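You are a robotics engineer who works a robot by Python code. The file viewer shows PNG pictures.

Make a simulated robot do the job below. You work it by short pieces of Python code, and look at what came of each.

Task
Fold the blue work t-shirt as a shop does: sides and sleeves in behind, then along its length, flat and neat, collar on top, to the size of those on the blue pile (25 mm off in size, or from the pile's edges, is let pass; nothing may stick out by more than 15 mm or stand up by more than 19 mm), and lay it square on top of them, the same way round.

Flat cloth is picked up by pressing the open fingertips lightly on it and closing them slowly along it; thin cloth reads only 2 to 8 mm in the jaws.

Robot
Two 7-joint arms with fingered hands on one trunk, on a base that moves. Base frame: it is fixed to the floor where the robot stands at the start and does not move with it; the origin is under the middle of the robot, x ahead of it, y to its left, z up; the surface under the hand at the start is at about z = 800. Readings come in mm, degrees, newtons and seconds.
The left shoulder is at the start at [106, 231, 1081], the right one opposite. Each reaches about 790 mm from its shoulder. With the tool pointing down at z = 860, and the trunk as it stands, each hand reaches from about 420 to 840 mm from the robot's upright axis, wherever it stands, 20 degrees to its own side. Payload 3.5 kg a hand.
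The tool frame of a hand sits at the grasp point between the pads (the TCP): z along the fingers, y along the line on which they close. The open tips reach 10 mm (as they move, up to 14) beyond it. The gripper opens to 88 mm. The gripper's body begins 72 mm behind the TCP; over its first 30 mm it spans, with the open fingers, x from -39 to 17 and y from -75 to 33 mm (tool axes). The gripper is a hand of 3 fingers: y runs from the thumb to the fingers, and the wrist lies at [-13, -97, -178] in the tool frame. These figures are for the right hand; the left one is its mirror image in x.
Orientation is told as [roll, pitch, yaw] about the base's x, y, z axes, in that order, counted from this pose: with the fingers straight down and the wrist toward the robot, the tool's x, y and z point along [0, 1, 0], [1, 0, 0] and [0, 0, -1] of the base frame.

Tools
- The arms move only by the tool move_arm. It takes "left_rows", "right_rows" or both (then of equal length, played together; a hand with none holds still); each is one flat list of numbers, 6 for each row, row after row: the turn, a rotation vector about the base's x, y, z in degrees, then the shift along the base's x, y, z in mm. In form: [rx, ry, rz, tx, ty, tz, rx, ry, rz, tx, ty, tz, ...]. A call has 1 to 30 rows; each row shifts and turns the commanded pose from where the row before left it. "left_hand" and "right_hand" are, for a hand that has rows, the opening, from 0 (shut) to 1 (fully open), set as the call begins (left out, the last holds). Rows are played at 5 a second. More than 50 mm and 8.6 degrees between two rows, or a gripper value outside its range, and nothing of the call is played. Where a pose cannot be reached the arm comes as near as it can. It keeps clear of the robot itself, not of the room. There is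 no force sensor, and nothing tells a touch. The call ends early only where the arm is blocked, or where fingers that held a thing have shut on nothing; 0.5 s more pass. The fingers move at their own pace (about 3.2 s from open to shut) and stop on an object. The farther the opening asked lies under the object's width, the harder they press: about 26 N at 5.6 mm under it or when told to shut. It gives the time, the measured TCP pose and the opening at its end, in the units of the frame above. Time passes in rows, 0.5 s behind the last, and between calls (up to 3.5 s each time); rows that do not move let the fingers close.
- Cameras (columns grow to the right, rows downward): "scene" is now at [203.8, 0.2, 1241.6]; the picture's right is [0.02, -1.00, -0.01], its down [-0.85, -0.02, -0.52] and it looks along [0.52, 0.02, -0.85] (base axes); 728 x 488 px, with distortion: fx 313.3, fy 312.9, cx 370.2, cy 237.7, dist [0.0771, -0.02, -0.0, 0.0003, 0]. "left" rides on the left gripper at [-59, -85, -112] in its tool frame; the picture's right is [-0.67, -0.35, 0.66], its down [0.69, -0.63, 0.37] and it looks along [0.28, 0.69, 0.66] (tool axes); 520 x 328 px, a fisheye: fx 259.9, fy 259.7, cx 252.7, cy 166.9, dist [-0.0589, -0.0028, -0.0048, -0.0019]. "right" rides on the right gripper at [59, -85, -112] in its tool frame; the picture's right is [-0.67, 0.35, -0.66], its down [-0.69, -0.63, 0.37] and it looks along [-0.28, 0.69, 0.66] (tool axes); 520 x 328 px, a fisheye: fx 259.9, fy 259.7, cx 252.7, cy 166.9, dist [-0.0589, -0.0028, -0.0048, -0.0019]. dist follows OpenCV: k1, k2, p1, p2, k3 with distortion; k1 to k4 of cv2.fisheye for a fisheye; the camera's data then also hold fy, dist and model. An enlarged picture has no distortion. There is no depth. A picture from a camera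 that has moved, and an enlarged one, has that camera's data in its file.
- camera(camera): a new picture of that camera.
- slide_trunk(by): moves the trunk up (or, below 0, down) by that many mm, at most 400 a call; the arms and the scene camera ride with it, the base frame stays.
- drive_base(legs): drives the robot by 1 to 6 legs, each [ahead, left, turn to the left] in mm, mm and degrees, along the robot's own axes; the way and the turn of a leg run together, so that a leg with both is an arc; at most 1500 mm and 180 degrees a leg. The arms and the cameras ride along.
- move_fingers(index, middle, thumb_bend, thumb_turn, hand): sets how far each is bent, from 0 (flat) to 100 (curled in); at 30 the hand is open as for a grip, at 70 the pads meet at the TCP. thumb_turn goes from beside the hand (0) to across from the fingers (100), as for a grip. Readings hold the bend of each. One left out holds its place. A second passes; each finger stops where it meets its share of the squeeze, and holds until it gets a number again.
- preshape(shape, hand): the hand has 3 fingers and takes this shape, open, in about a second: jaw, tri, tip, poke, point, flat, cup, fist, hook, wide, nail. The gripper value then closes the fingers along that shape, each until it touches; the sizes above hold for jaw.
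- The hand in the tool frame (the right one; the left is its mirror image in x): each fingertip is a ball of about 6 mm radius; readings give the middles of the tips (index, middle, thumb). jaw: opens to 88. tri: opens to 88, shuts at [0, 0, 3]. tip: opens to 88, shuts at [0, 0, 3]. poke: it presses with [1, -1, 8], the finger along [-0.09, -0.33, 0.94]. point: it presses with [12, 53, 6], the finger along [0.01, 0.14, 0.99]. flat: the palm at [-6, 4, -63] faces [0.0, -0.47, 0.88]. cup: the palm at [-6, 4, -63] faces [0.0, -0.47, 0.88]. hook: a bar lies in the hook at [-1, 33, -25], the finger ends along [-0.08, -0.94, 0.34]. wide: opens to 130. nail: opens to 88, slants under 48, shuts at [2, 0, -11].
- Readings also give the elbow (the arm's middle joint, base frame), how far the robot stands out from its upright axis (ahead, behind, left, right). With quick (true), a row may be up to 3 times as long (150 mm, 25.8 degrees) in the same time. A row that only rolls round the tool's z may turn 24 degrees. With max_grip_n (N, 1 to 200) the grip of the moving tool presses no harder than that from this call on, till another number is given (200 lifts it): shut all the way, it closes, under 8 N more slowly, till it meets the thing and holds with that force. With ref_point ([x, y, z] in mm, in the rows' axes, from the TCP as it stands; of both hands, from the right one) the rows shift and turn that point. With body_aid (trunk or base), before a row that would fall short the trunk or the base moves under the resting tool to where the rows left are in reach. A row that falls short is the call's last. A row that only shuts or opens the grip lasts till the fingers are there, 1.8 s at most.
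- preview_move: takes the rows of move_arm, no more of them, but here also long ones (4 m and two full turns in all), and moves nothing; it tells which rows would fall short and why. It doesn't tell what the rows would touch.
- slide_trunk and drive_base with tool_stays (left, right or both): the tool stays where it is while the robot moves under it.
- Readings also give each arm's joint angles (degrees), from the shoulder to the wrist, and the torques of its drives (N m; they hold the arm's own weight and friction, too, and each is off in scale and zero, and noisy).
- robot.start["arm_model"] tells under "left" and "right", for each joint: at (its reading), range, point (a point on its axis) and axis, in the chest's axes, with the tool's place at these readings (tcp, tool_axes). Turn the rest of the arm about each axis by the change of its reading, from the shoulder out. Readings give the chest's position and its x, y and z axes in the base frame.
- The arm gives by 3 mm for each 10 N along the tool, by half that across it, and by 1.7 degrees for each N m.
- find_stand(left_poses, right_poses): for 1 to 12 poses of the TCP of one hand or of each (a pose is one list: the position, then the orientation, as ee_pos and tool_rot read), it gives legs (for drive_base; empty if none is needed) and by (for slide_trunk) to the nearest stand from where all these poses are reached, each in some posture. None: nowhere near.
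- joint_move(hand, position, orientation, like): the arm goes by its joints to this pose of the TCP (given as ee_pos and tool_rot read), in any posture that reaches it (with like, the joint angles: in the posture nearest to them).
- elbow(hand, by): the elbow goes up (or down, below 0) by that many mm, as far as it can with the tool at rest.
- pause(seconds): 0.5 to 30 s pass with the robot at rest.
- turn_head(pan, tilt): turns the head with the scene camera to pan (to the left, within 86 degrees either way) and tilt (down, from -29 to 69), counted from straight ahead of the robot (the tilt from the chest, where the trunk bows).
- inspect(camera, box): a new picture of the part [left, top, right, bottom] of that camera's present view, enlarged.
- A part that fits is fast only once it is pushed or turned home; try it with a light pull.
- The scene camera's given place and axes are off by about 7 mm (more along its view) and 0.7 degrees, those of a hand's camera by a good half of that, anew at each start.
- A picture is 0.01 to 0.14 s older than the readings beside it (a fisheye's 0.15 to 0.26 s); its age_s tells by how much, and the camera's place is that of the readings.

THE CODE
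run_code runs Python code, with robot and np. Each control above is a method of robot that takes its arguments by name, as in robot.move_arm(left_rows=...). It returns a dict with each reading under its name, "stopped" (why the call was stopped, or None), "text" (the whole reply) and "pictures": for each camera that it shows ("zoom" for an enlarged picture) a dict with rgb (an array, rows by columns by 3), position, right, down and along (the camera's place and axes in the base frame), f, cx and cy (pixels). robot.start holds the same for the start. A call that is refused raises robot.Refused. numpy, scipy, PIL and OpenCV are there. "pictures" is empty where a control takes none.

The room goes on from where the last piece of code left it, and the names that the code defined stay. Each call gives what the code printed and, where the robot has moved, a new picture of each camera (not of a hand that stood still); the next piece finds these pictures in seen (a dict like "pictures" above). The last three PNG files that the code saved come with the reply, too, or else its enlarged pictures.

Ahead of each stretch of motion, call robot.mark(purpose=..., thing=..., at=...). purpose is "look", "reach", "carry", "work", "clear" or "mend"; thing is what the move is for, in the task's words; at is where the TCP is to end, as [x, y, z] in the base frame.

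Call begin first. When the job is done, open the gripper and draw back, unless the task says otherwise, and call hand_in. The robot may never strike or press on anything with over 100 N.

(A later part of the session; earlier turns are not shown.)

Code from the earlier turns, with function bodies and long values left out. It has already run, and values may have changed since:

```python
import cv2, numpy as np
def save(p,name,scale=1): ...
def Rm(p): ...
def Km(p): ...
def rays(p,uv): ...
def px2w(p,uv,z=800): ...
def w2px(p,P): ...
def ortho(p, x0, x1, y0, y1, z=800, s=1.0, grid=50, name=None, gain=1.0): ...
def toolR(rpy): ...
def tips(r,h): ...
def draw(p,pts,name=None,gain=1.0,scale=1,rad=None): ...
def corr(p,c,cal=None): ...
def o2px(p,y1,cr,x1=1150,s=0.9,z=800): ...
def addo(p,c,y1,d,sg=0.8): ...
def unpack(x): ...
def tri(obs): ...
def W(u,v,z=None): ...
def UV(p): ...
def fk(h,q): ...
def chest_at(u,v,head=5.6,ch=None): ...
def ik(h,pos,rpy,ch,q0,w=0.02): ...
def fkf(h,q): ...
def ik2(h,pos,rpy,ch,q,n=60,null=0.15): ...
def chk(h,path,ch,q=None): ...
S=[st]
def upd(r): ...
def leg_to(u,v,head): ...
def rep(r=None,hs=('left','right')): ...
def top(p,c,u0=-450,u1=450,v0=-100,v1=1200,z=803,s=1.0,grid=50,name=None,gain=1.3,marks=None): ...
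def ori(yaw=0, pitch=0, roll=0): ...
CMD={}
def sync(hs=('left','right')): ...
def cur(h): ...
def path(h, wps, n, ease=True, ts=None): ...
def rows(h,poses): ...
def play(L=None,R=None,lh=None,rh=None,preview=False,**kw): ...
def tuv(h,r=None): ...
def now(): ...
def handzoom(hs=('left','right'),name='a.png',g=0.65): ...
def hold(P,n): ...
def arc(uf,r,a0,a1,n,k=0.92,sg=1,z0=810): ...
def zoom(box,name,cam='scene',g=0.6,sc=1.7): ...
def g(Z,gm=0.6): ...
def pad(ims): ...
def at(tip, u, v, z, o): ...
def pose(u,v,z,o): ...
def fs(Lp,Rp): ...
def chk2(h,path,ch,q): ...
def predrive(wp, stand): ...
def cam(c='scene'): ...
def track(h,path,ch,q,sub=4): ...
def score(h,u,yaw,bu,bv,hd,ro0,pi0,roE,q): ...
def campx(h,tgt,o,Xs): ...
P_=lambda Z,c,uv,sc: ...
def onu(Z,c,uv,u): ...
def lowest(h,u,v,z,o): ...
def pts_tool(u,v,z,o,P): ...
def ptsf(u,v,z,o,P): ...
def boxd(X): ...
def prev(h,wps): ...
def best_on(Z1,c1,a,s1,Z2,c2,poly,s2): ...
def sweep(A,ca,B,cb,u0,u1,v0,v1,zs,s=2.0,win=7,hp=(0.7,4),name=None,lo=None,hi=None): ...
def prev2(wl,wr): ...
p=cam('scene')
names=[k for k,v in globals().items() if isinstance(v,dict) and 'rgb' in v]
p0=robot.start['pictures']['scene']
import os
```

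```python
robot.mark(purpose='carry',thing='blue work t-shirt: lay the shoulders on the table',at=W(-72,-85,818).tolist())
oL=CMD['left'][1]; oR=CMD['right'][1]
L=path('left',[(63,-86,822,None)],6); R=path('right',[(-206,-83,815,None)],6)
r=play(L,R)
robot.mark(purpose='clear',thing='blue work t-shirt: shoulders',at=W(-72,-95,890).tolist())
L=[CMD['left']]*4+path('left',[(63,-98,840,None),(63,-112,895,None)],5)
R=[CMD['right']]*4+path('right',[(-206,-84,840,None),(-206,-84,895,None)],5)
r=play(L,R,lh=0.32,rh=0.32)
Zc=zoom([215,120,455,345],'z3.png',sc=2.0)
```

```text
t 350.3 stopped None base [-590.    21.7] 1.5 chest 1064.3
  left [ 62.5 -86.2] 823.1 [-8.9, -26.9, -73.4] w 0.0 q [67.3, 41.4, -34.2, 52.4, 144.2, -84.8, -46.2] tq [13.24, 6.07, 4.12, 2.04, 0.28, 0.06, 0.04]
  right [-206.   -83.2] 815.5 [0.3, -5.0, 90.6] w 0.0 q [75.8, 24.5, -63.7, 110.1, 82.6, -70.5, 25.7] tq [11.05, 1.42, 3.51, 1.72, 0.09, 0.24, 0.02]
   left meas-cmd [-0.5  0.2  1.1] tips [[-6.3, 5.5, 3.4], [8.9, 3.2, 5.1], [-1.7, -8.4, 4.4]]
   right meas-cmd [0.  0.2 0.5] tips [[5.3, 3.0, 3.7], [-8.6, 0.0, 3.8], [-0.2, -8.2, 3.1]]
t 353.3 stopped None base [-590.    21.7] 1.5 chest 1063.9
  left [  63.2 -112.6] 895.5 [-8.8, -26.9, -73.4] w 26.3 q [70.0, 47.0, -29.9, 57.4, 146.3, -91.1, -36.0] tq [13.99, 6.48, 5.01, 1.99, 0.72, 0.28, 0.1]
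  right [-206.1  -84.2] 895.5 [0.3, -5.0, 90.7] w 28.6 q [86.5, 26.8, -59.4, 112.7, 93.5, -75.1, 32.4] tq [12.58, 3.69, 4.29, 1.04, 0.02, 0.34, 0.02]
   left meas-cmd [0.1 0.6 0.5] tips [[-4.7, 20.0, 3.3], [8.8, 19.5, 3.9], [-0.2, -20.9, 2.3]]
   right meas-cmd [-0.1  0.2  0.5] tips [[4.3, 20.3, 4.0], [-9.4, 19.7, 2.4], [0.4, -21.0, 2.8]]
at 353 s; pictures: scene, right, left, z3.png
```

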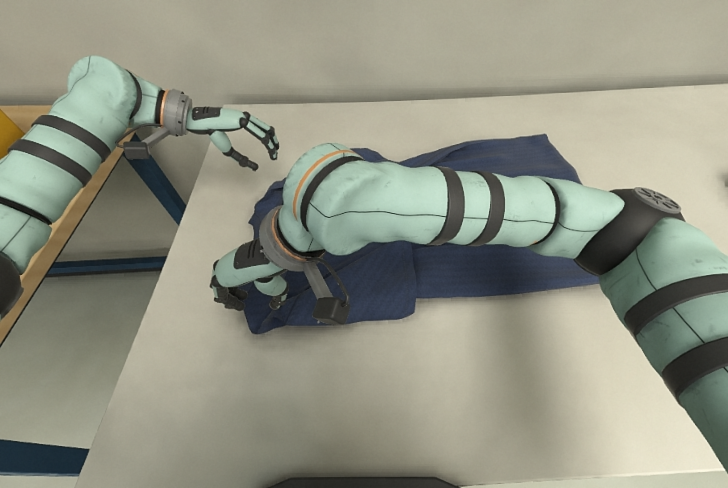

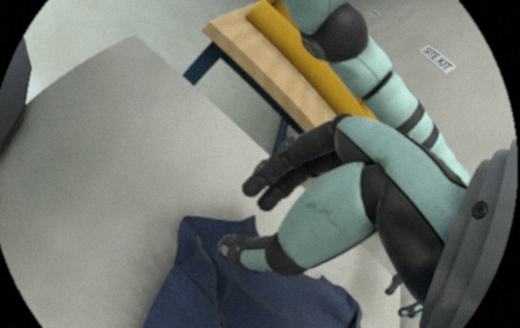

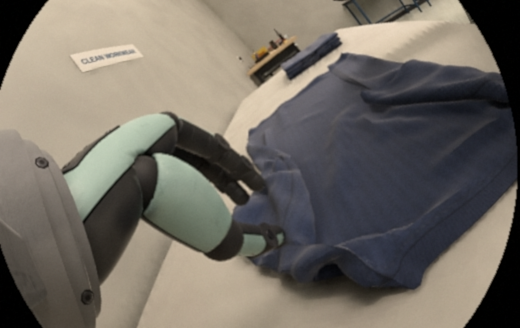

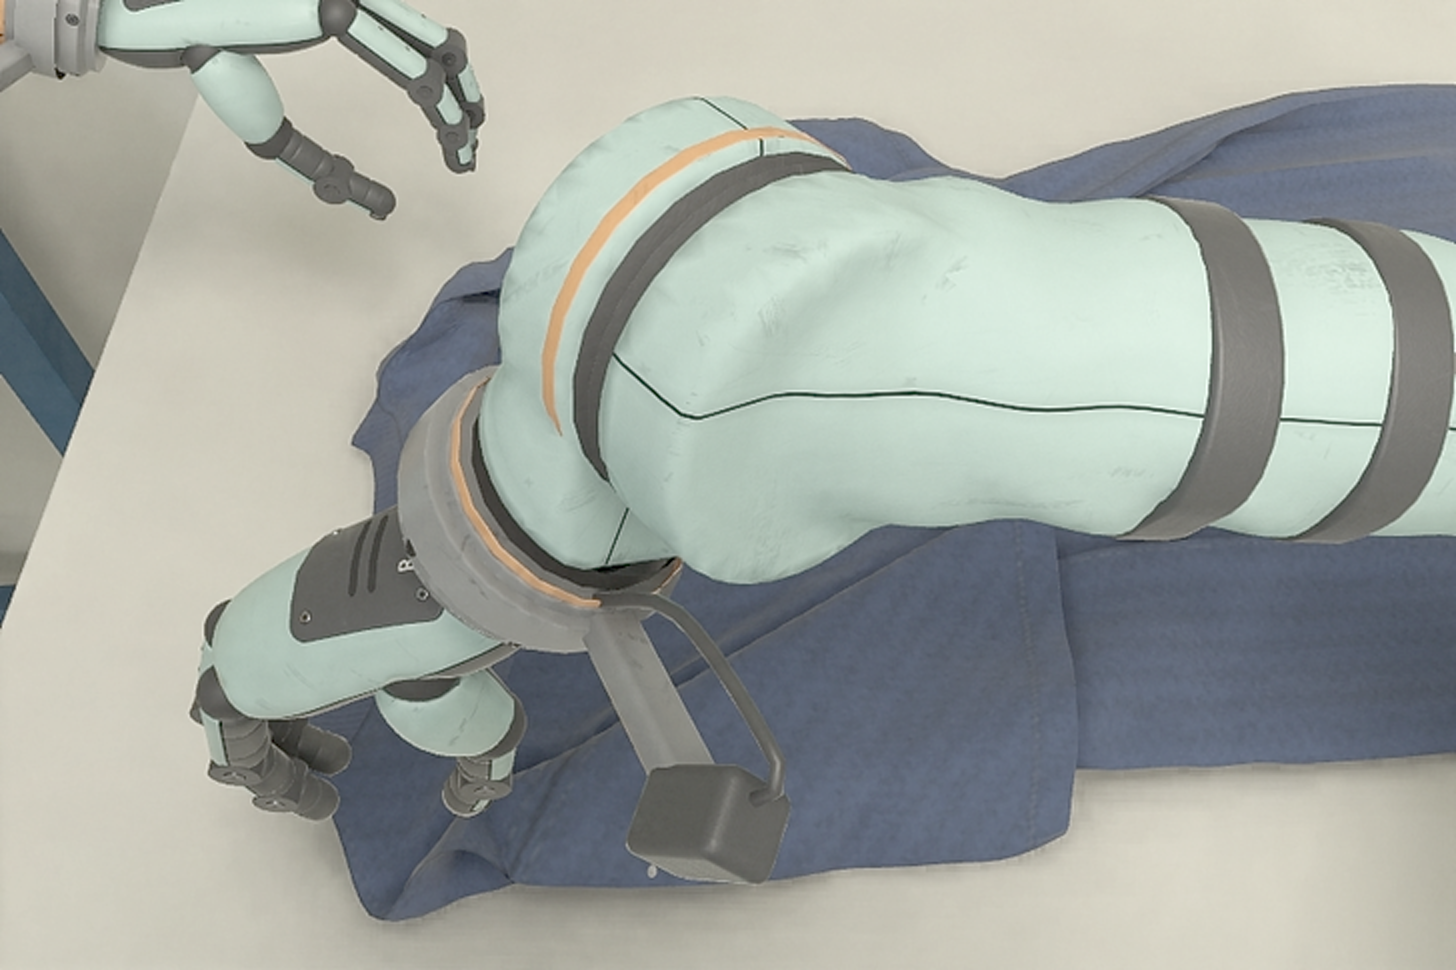

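```python
wp=[(-222,20,905,ori(83,0,3)),(-215,165,895,ori(80,0,0))]
print(prev('right',wp))
robot.mark(purpose='reach',thing='near sleeve of the blue work t-shirt',at=W(-215,165,895).tolist())
r=play(None,path('right',wp,8),rh=0.42)
p=cam('scene'); top(p,'scene',-300,300,-200,560,z=806,s=1.8,name='t.png')
```

```text
every row is in reach
t 355.3 stopped None base [-590.    21.7] 1.5 chest 1064.2
  right [-215.5  165.7] 894.6 [-0.1, -0.2, 85.8] w 35.5 q [64.7, 72.7, -41.4, 134.9, 116.2, -73.2, 9.8] tq [9.38, 7.84, 3.55, 0.4, 0.1, 0.3, 0.04]
   right meas-cmd [-0.4 -0.7 -0.4] tips [[5.4, 23.6, 3.9], [-9.0, 24.0, 2.8], [0.3, -25.4, 2.3]]
at 355 s; pictures: scene, right, t.png
```

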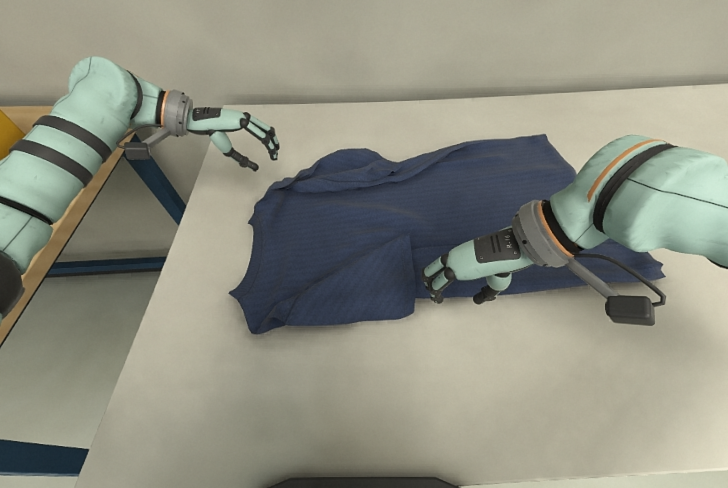

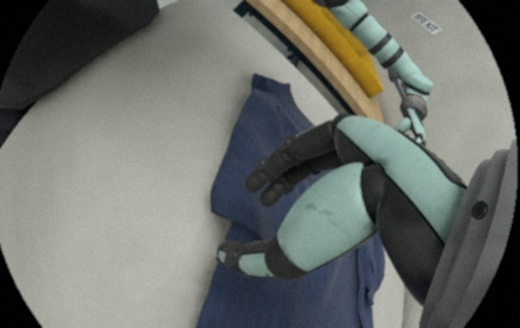

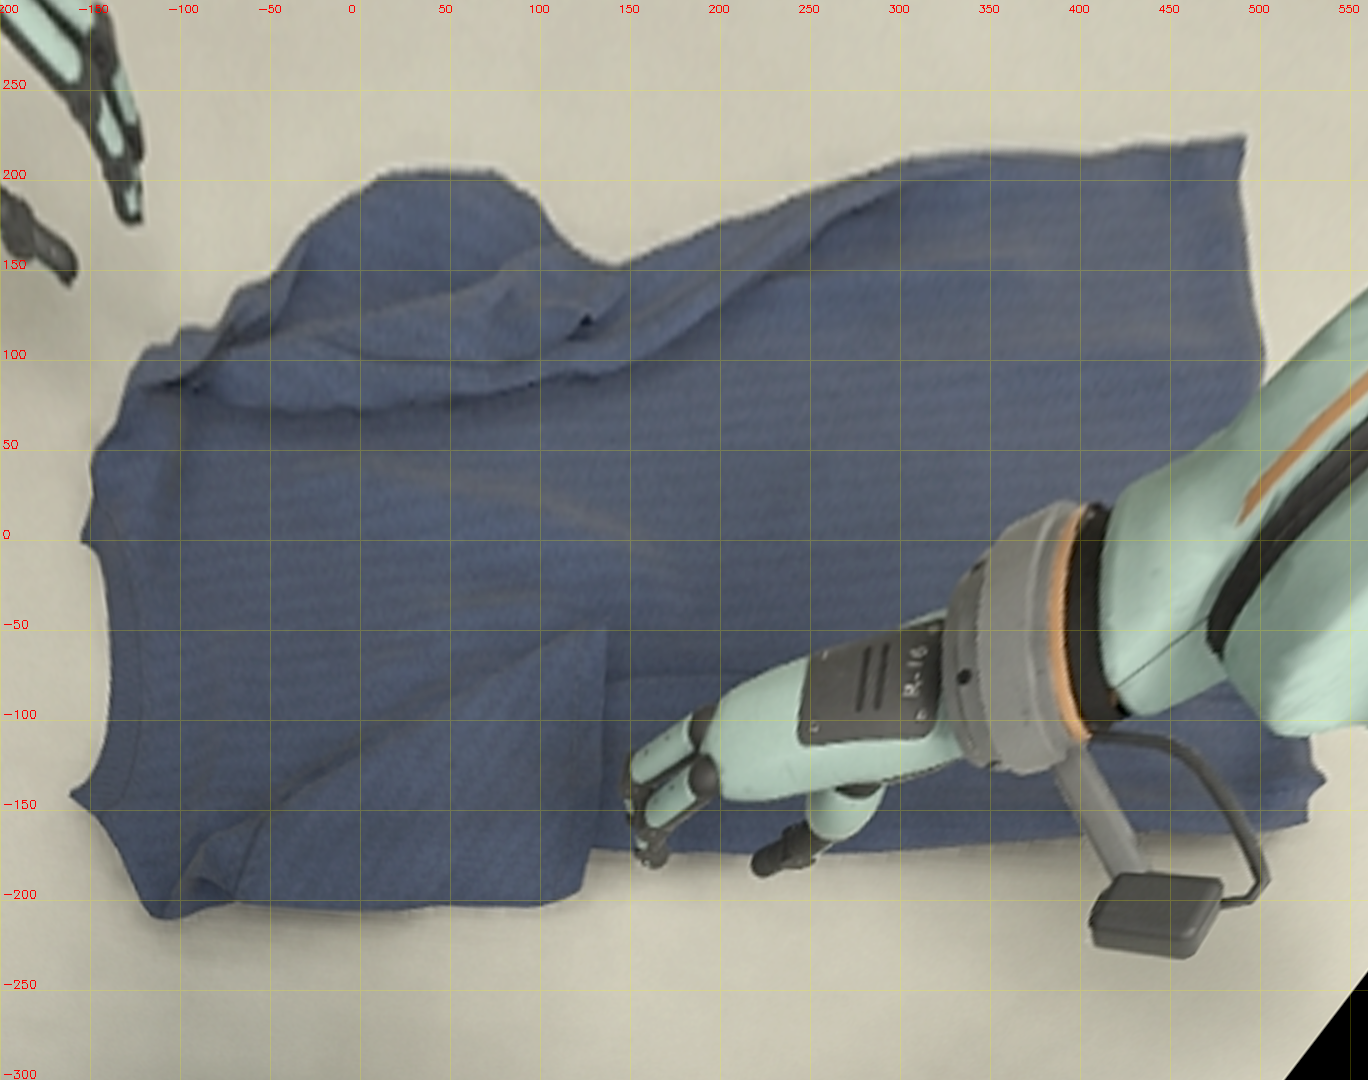

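```python
o=ori(82,0,0)
robot.mark(purpose='reach',thing='near sleeve tip of the blue work t-shirt',at=W(-194,101,810).tolist())
r=play(None,path('right',[(-196,125,835,o),(-196,121,810,o)],7))
R=path('right',[(-194,101,810,o)],7,ease=False); R=hold(R,1)
r=play(None,R,rh=0.0)
robot.mark(purpose='work',thing='near sleeve: turn it in across the back',at=W(40,3,818).tolist())
r=play(None,path('right',[(-183,95,845,ori(76,0,0))],3))
Zc=zoom([300,200,500,345],'z3.png',sc=1.7)
handzoom(('right',))
```

```text
t 357.1 stopped None base [-590.    21.7] 1.5 chest 1064.4
  right [-196.2  121. ] 810.9 [0.1, -0.4, 87.5] w 35.7 q [60.3, 58.2, -50.8, 126.9, 99.1, -71.3, 7.9] tq [8.14, 7.12, 2.98, 1.42, 0.01, 0.01, -0.01]
   right meas-cmd [-0.2 -0.1  0.9] tips [[5.4, 23.6, 3.9], [-9.0, 24.0, 2.8], [0.3, -25.4, 2.3]]
t 359.2 stopped None base [-590.    21.7] 1.5 chest 1064.3
  right [-194.1  100.6] 811.1 [0.1, -0.3, 87.5] w 0.0 q [62.7, 54.4, -52.7, 125.8, 97.0, -72.4, 11.5] tq [9.3, 6.12, 3.06, 1.05, 0.02, -0.09, 0.03]
   right meas-cmd [-0.2  0.3  1.1] tips [[6.2, 0.1, 3.3], [-9.3, -1.3, 2.8], [-1.1, -6.9, 4.6]]
t 360.4 stopped None base [-590.    21.7] 1.5 chest 1064.2
  right [-183.    94.5] 845.4 [0.0, -0.1, 81.5] w 0.0 q [67.6, 54.6, -51.3, 127.0, 97.4, -75.3, 22.5] tq [10.23, 6.35, 3.87, 1.07, -0.04, 0.47, 0.0]
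   right meas-cmd [-0.   0.5  0.4] tips [[6.2, 2.8, 5.0], [-9.9, -1.3, 2.9], [-1.4, 0.6, 1.6]]
at 361 s; pictures: scene, right, z3.png, a.png
```

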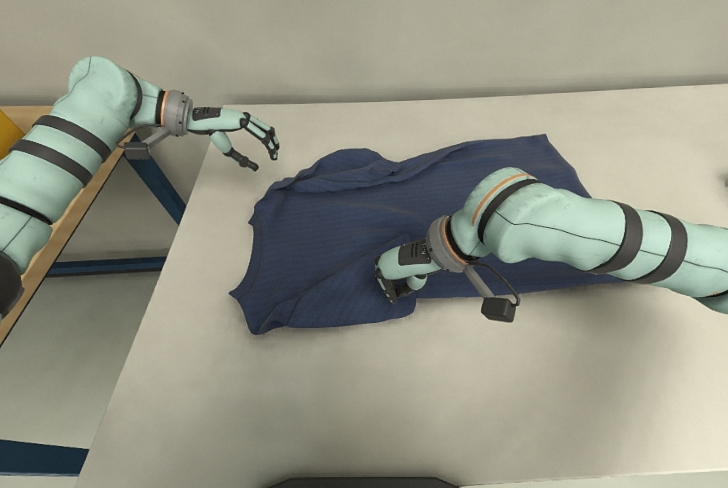

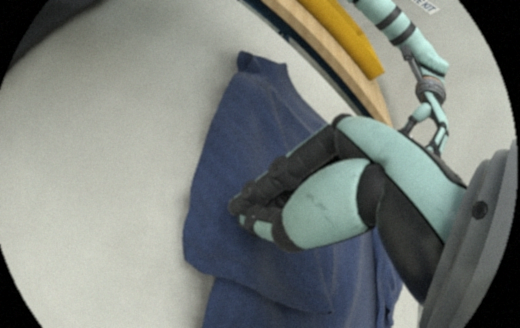

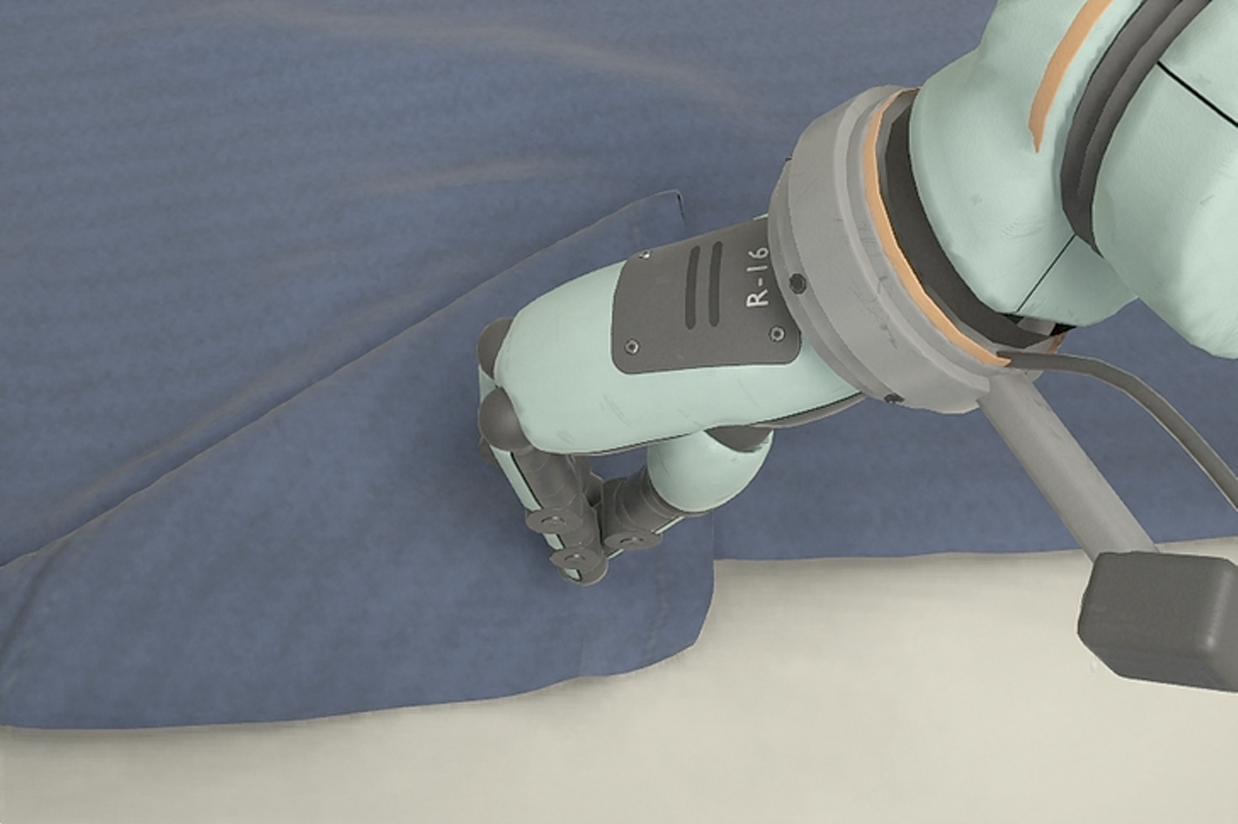

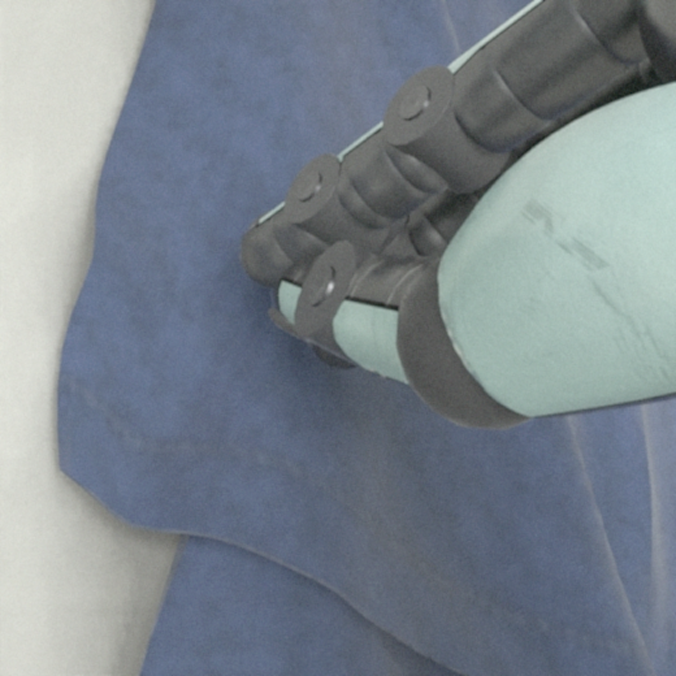

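```python
o=ori(88,0,0)
robot.mark(purpose='mend',thing='near sleeve tip: grip again after an empty pinch',at=W(-194,72,810).tolist())
R=path('right',[(-193,92,836,o)],5)+[]
CM=CMD['right']; 
R=path('right',[(-191,92,840,o),(-194,91,828,o),(-194,91,809.5,o)],9)
r=play(None,R,rh=0.43)
handzoom(('right',))
Zc=zoom([350,250,470,340],'z3.png',sc=1.7)
print(tuv('right'),tips(S[0],'right')[:,2])
```

```text
t 363.8 stopped None base [-590.    21.7] 1.5 chest 1064.3
  right [-194.4   90.5] 811.3 [-0.1, -0.2, 93.8] w 38.7 q [63.9, 51.7, -52.9, 123.0, 101.4, -74.6, 5.1] tq [8.38, 6.44, 2.51, 0.95, -0.03, -0.25, -0.01]
   right meas-cmd [-0.4  0.5  1.8] tips [[4.7, 24.6, 2.8], [-9.9, 25.2, 2.7], [-0.3, -25.8, 3.8]]
[[-198.3   65.7]
 [-183.7   65.6]
 [-194.9  116.2]] [808.6 808.7 807.4]
at 364 s; pictures: scene, right, a.png, z3.png
```

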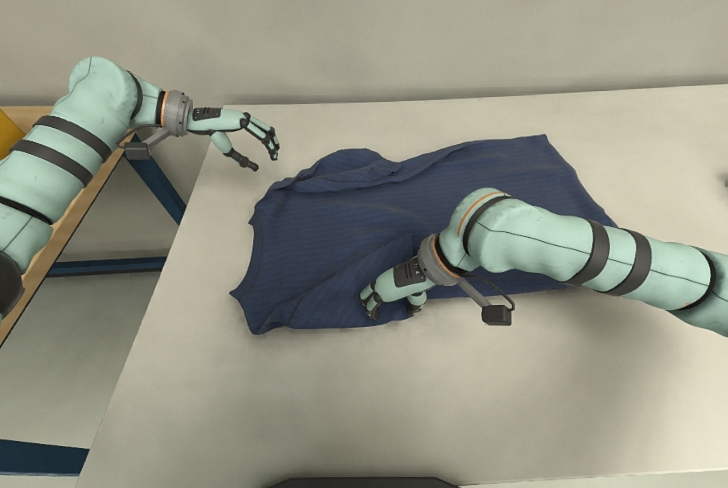

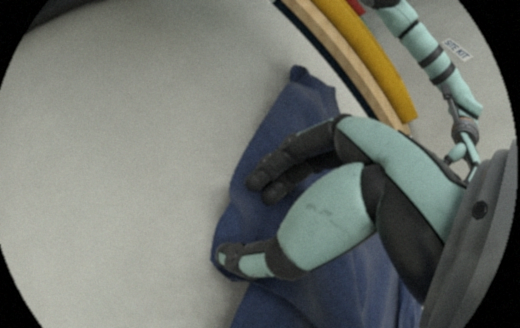

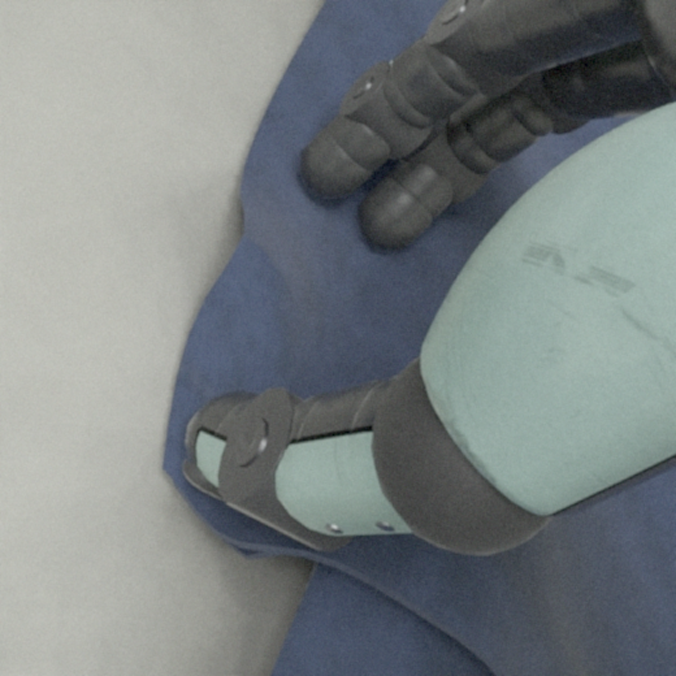

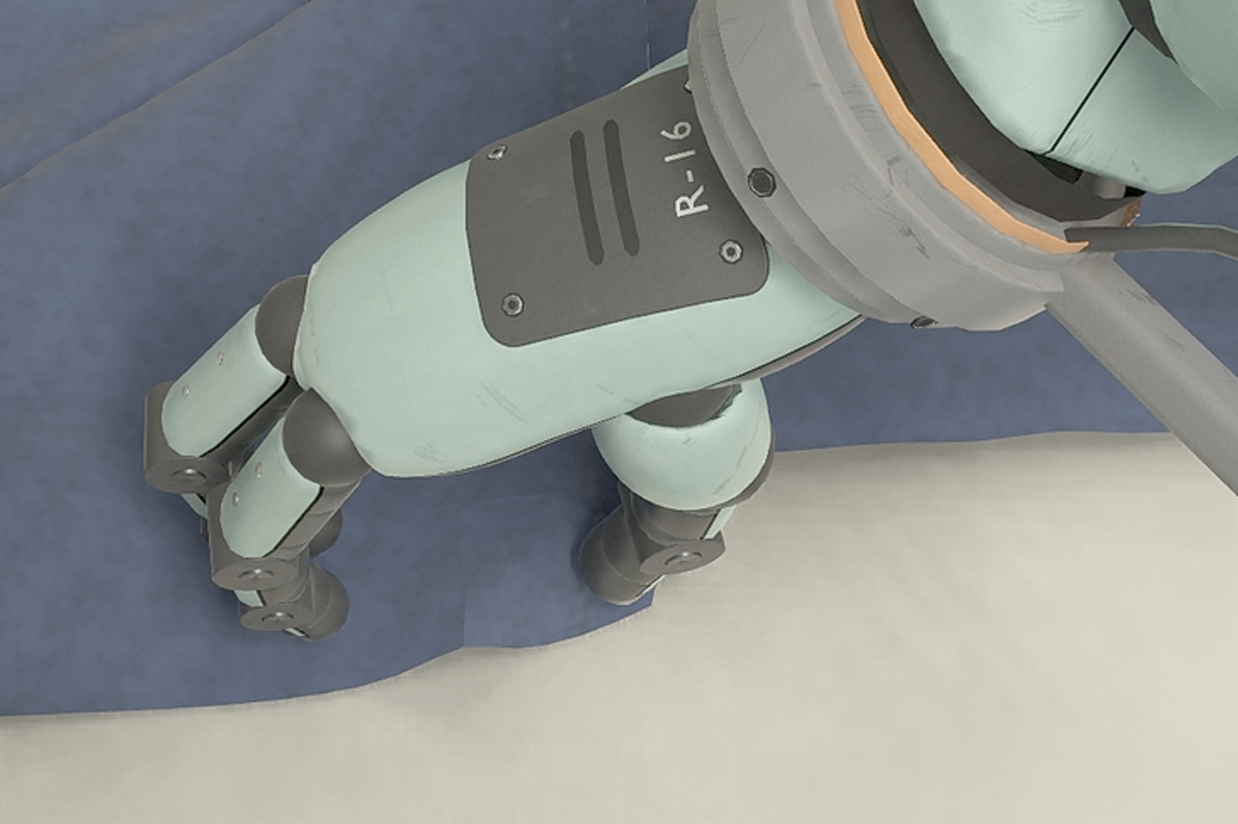

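```python
R=hold(path('right',[(-194,71,809.5,o)],8,ease=False),1)
r=play(None,R,rh=0.0)
handzoom(('right',),name='b.png')
robot.mark(purpose='work',thing='near sleeve: turn it in across the back',at=W(20,10,818).tolist())
r=play(None,path('right',[(-186,68,845,ori(82,0,0))],3))
Zc=zoom([300,200,500,345],'z3.png',sc=1.7)
handzoom(('right',))
```

```text
t 366.3 stopped None base [-590.    21.7] 1.5 chest 1064.2
  right [-193.8   70.4] 811.6 [-0.1, -0.1, 93.8] w 0.0 q [66.1, 48.2, -54.7, 121.8, 99.4, -75.2, 8.3] tq [8.87, 5.51, 2.61, 1.03, -0.3, -0.01, 0.0]
   right meas-cmd [0.1 0.6 2.1] tips [[4.3, 1.7, 3.4], [-10.0, 1.6, 2.2], [-0.4, -9.4, 3.4]]
t 367.7 stopped None base [-590.    21.7] 1.5 chest 1064.1
  right [-186.1   67.7] 844.8 [0.1, 0.1, 87.8] w 0.0 q [70.9, 49.6, -53.8, 123.7, 99.8, -76.3, 18.5] tq [11.35, 4.78, 3.82, 0.92, -0.04, 0.38, 0.04]
   right meas-cmd [-0.1  0.3 -0.2] tips [[4.9, 2.0, 3.5], [-10.0, 1.6, 2.2], [-1.4, -8.8, 1.6]]
at 368 s; pictures: scene, right, b.png, z3.png, a.png
```

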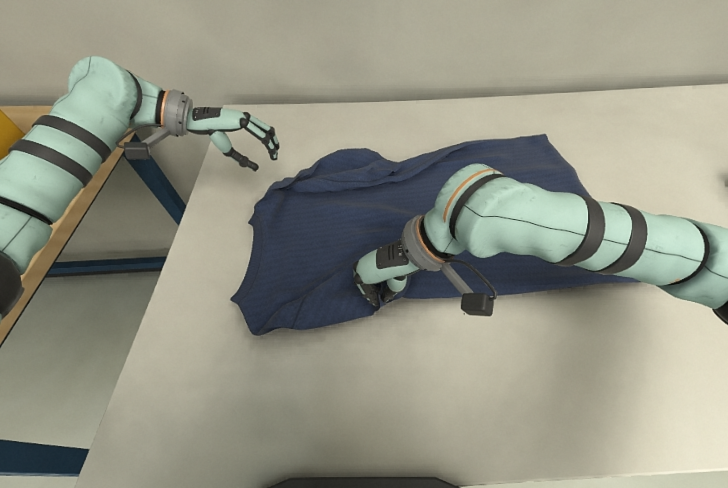

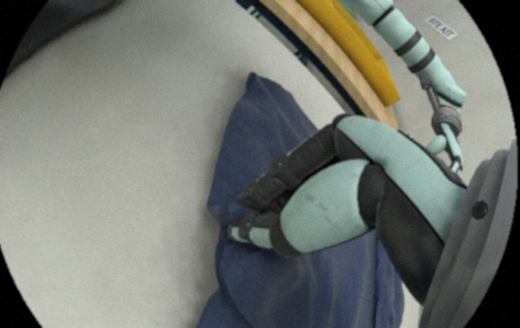

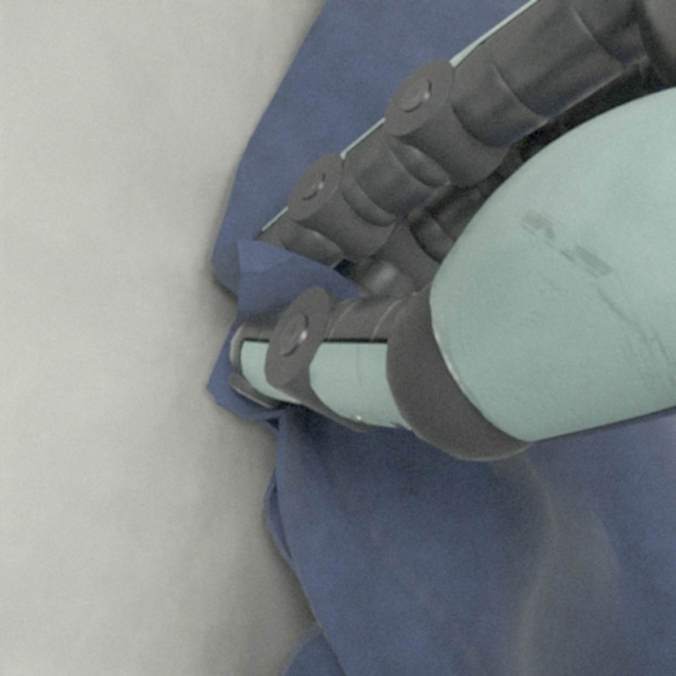

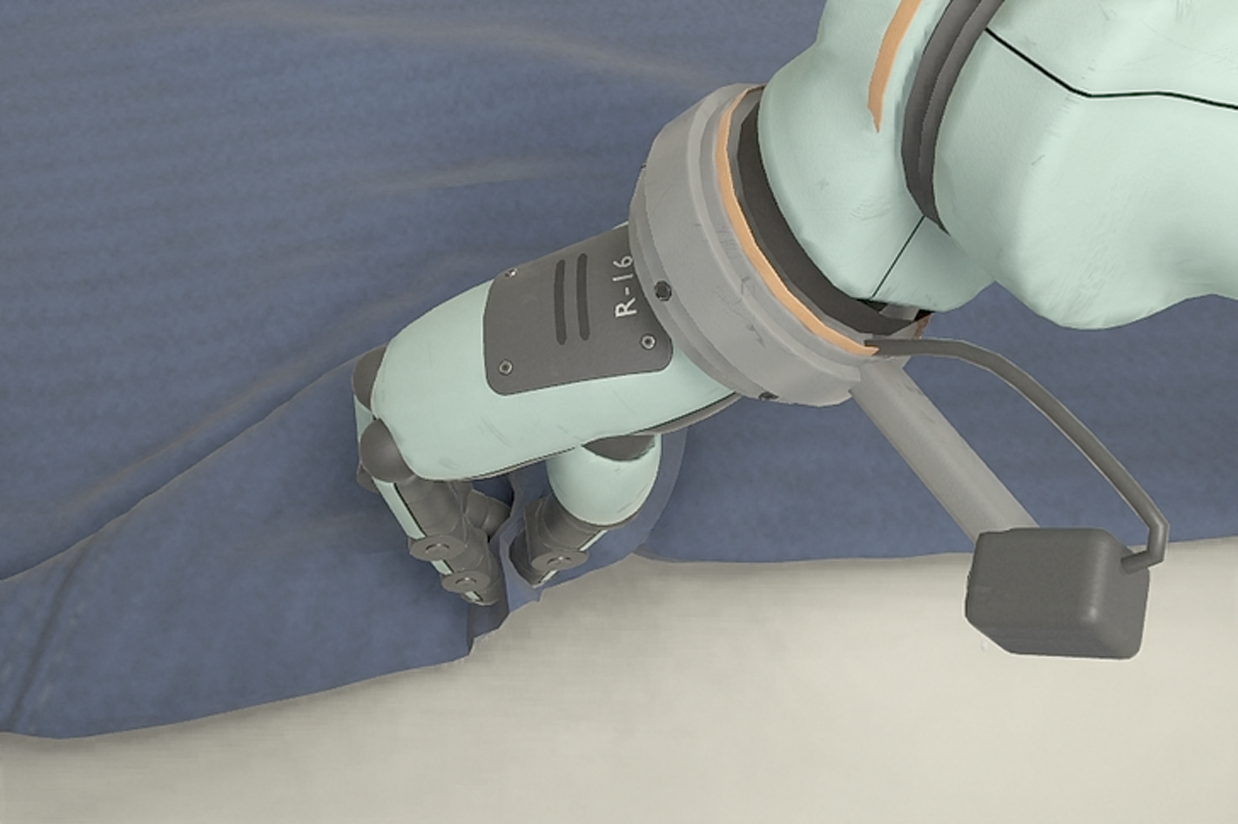

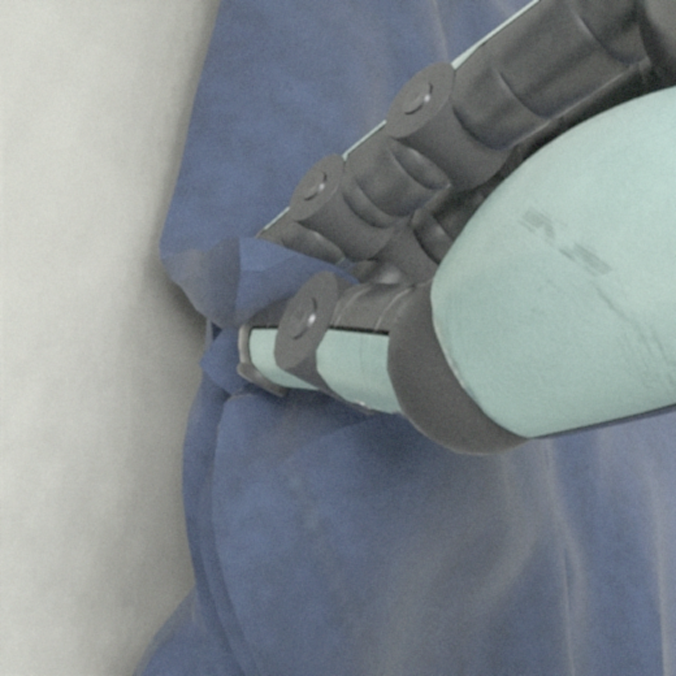

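```python
wp=[(-160,48,880,ori(60,0,0)),(-110,16,897,ori(31,0,0)),(-55,-14,875,ori(2,0,0)),(-12,-33,826,ori(-22,0,0))]
print(prev('right',wp))
R=path('right',wp,17)
play(None,R,preview=True)
```

```text
every row is in reach
right_rows 17 max step 17.9 7.8
every row is in reach
right fingertips at the last pose, as now bent (base frame): [[624.0, 107.0, 823.0], [619.0, 93.0, 824.0], [612.0, 104.0, 823.0]]
at 368 s; pictures: scene
```

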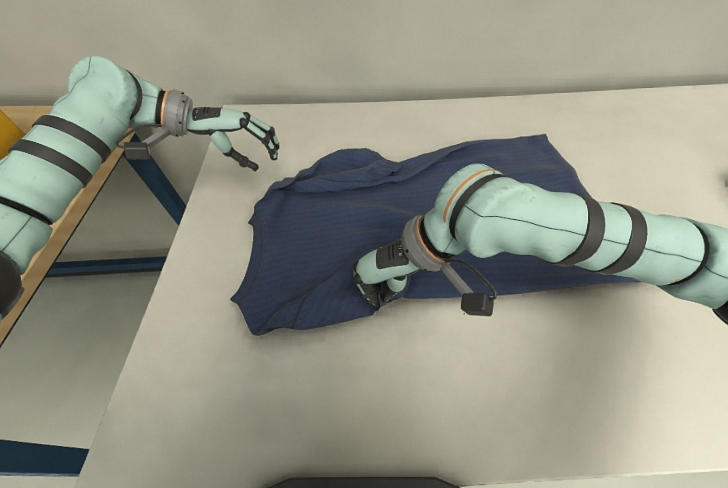

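```python
r=play(None,R)
p=cam('scene'); top(p,'scene',-300,300,-200,400,z=806,s=1.8,name='t.png')
Za=zoom([230,40,520,300],'z1.png',cam='left',sc=2.0)
```

```text
t 371.5 stopped None base [-590.    21.7] 1.5 chest 1064.3
  right [-11.6 -34.4] 825.8 [-0.2, -0.2, -16.5] w 0.0 q [98.0, 11.6, -75.2, 73.0, 82.9, -113.4, 136.7] tq [14.95, 4.68, 3.82, 0.81, -0.47, -0.24, 0.05]
   right meas-cmd [ 0.3  1.4 -0.2] tips [[4.9, 2.0, 3.5], [-10.0, 1.6, 2.2], [-2.0, -8.2, 2.7]]
at 373 s; pictures: scene, right, t.png, z1.png
```

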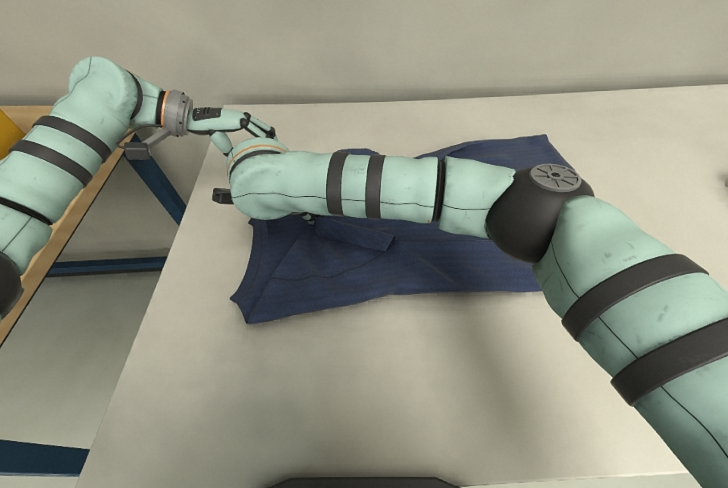

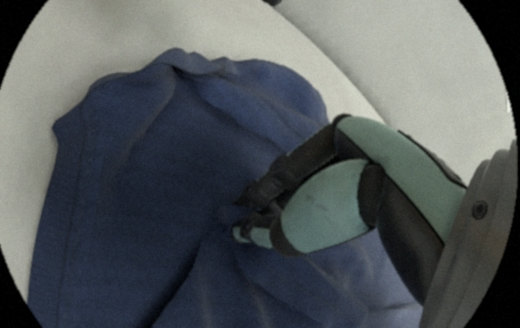

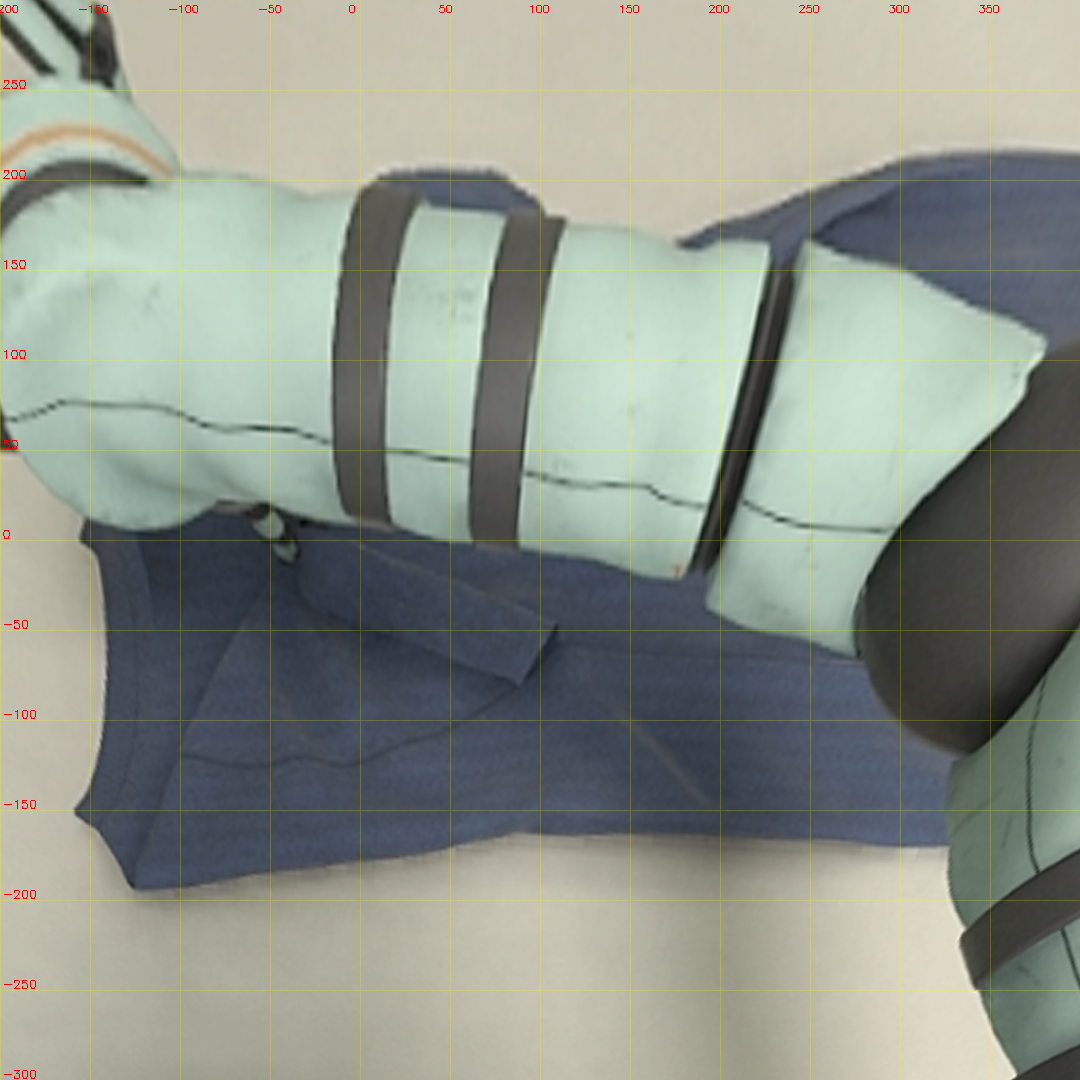

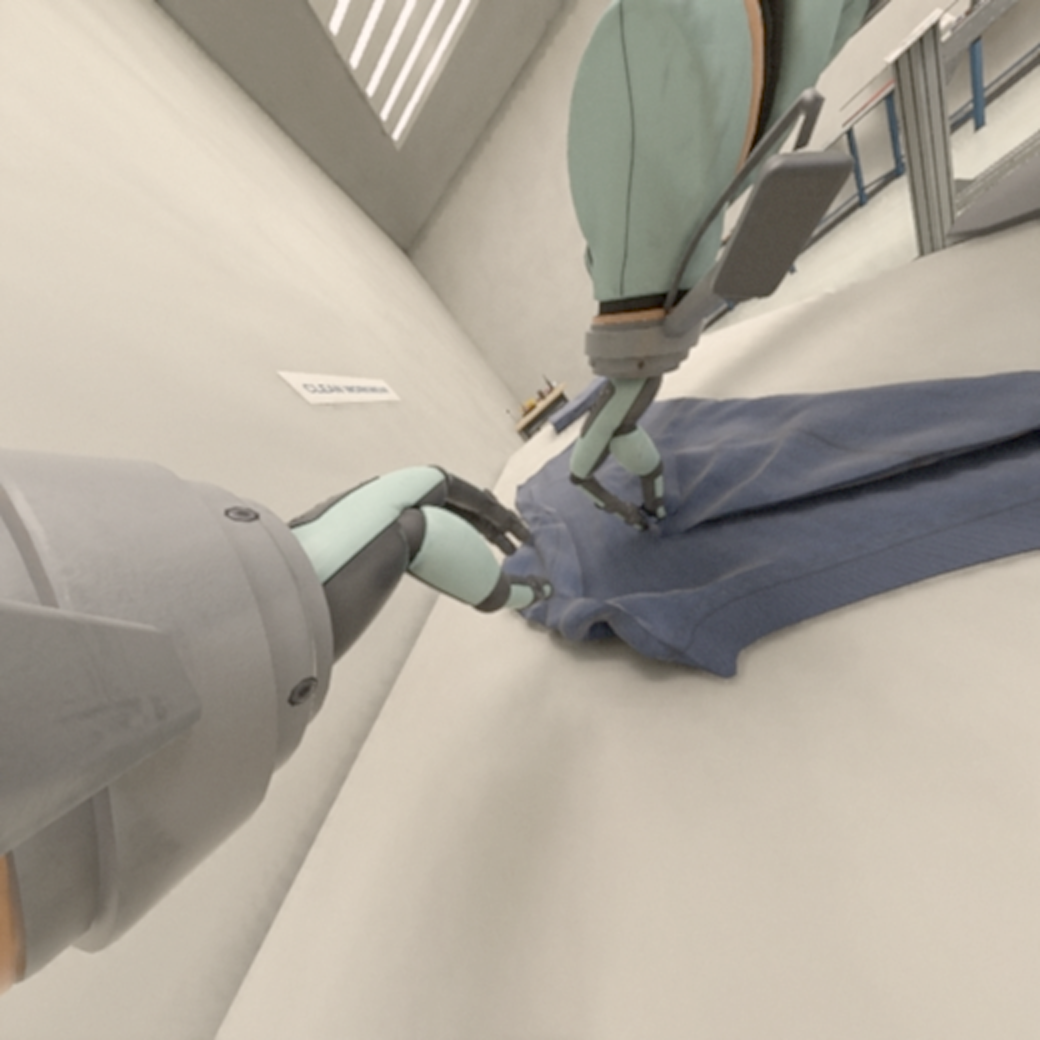

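```python
R=path('right',[(-17,-35,819,None)],2)
r=play(None,R)
robot.mark(purpose='clear',thing='near sleeve',at=W(-30,0,860).tolist())
R=[CMD['right']]*4+path('right',[(-15,-34,840,None),(-40,30,862,ori(10,0,0))],7)
r=play(None,R,rh=0.3)
p=cam('scene'); top(p,'scene',-300,300,-200,400,z=806,s=1.8,name='t.png')
Za=zoom([270,120,420,220],'z1.png',cam='left',sc=2.0)
Zb=zoom([100,100,360,328],'z2.png',cam='right',sc=2.0)
```

```text
t 377.6 stopped None base [-590.    21.7] 1.5 chest 1064.3
  right [-16.4 -36.4] 819.2 [-0.2, -0.3, -16.3] w 0.0 q [97.4, 11.3, -75.7, 73.6, 82.4, -113.3, 137.6] tq [14.16, 4.04, 3.72, 0.69, -0.24, -0.09, 0.04]
   right meas-cmd [0.4 1.4 0.2] tips [[4.9, 2.0, 3.5], [-10.0, 1.6, 2.2], [-2.0, -8.2, 2.7]]
t 380.9 stopped None base [-590.    21.7] 1.5 chest 1064.3
  right [-39.7  29.3] 861.2 [-0.2, 0.2, 15.4] w 27.4 q [91.1, 34.0, -68.1, 101.6, 77.4, -98.4, 103.2] tq [14.43, 3.99, 4.41, 0.46, -0.31, -0.08, 0.03]
   right meas-cmd [ 0.2  0.8 -0.8] tips [[5.0, 19.1, 3.2], [-8.9, 18.0, 2.6], [0.1, -19.4, 1.9]]
at 381 s; pictures: scene, right, t.png, z1.png, z2.png
```

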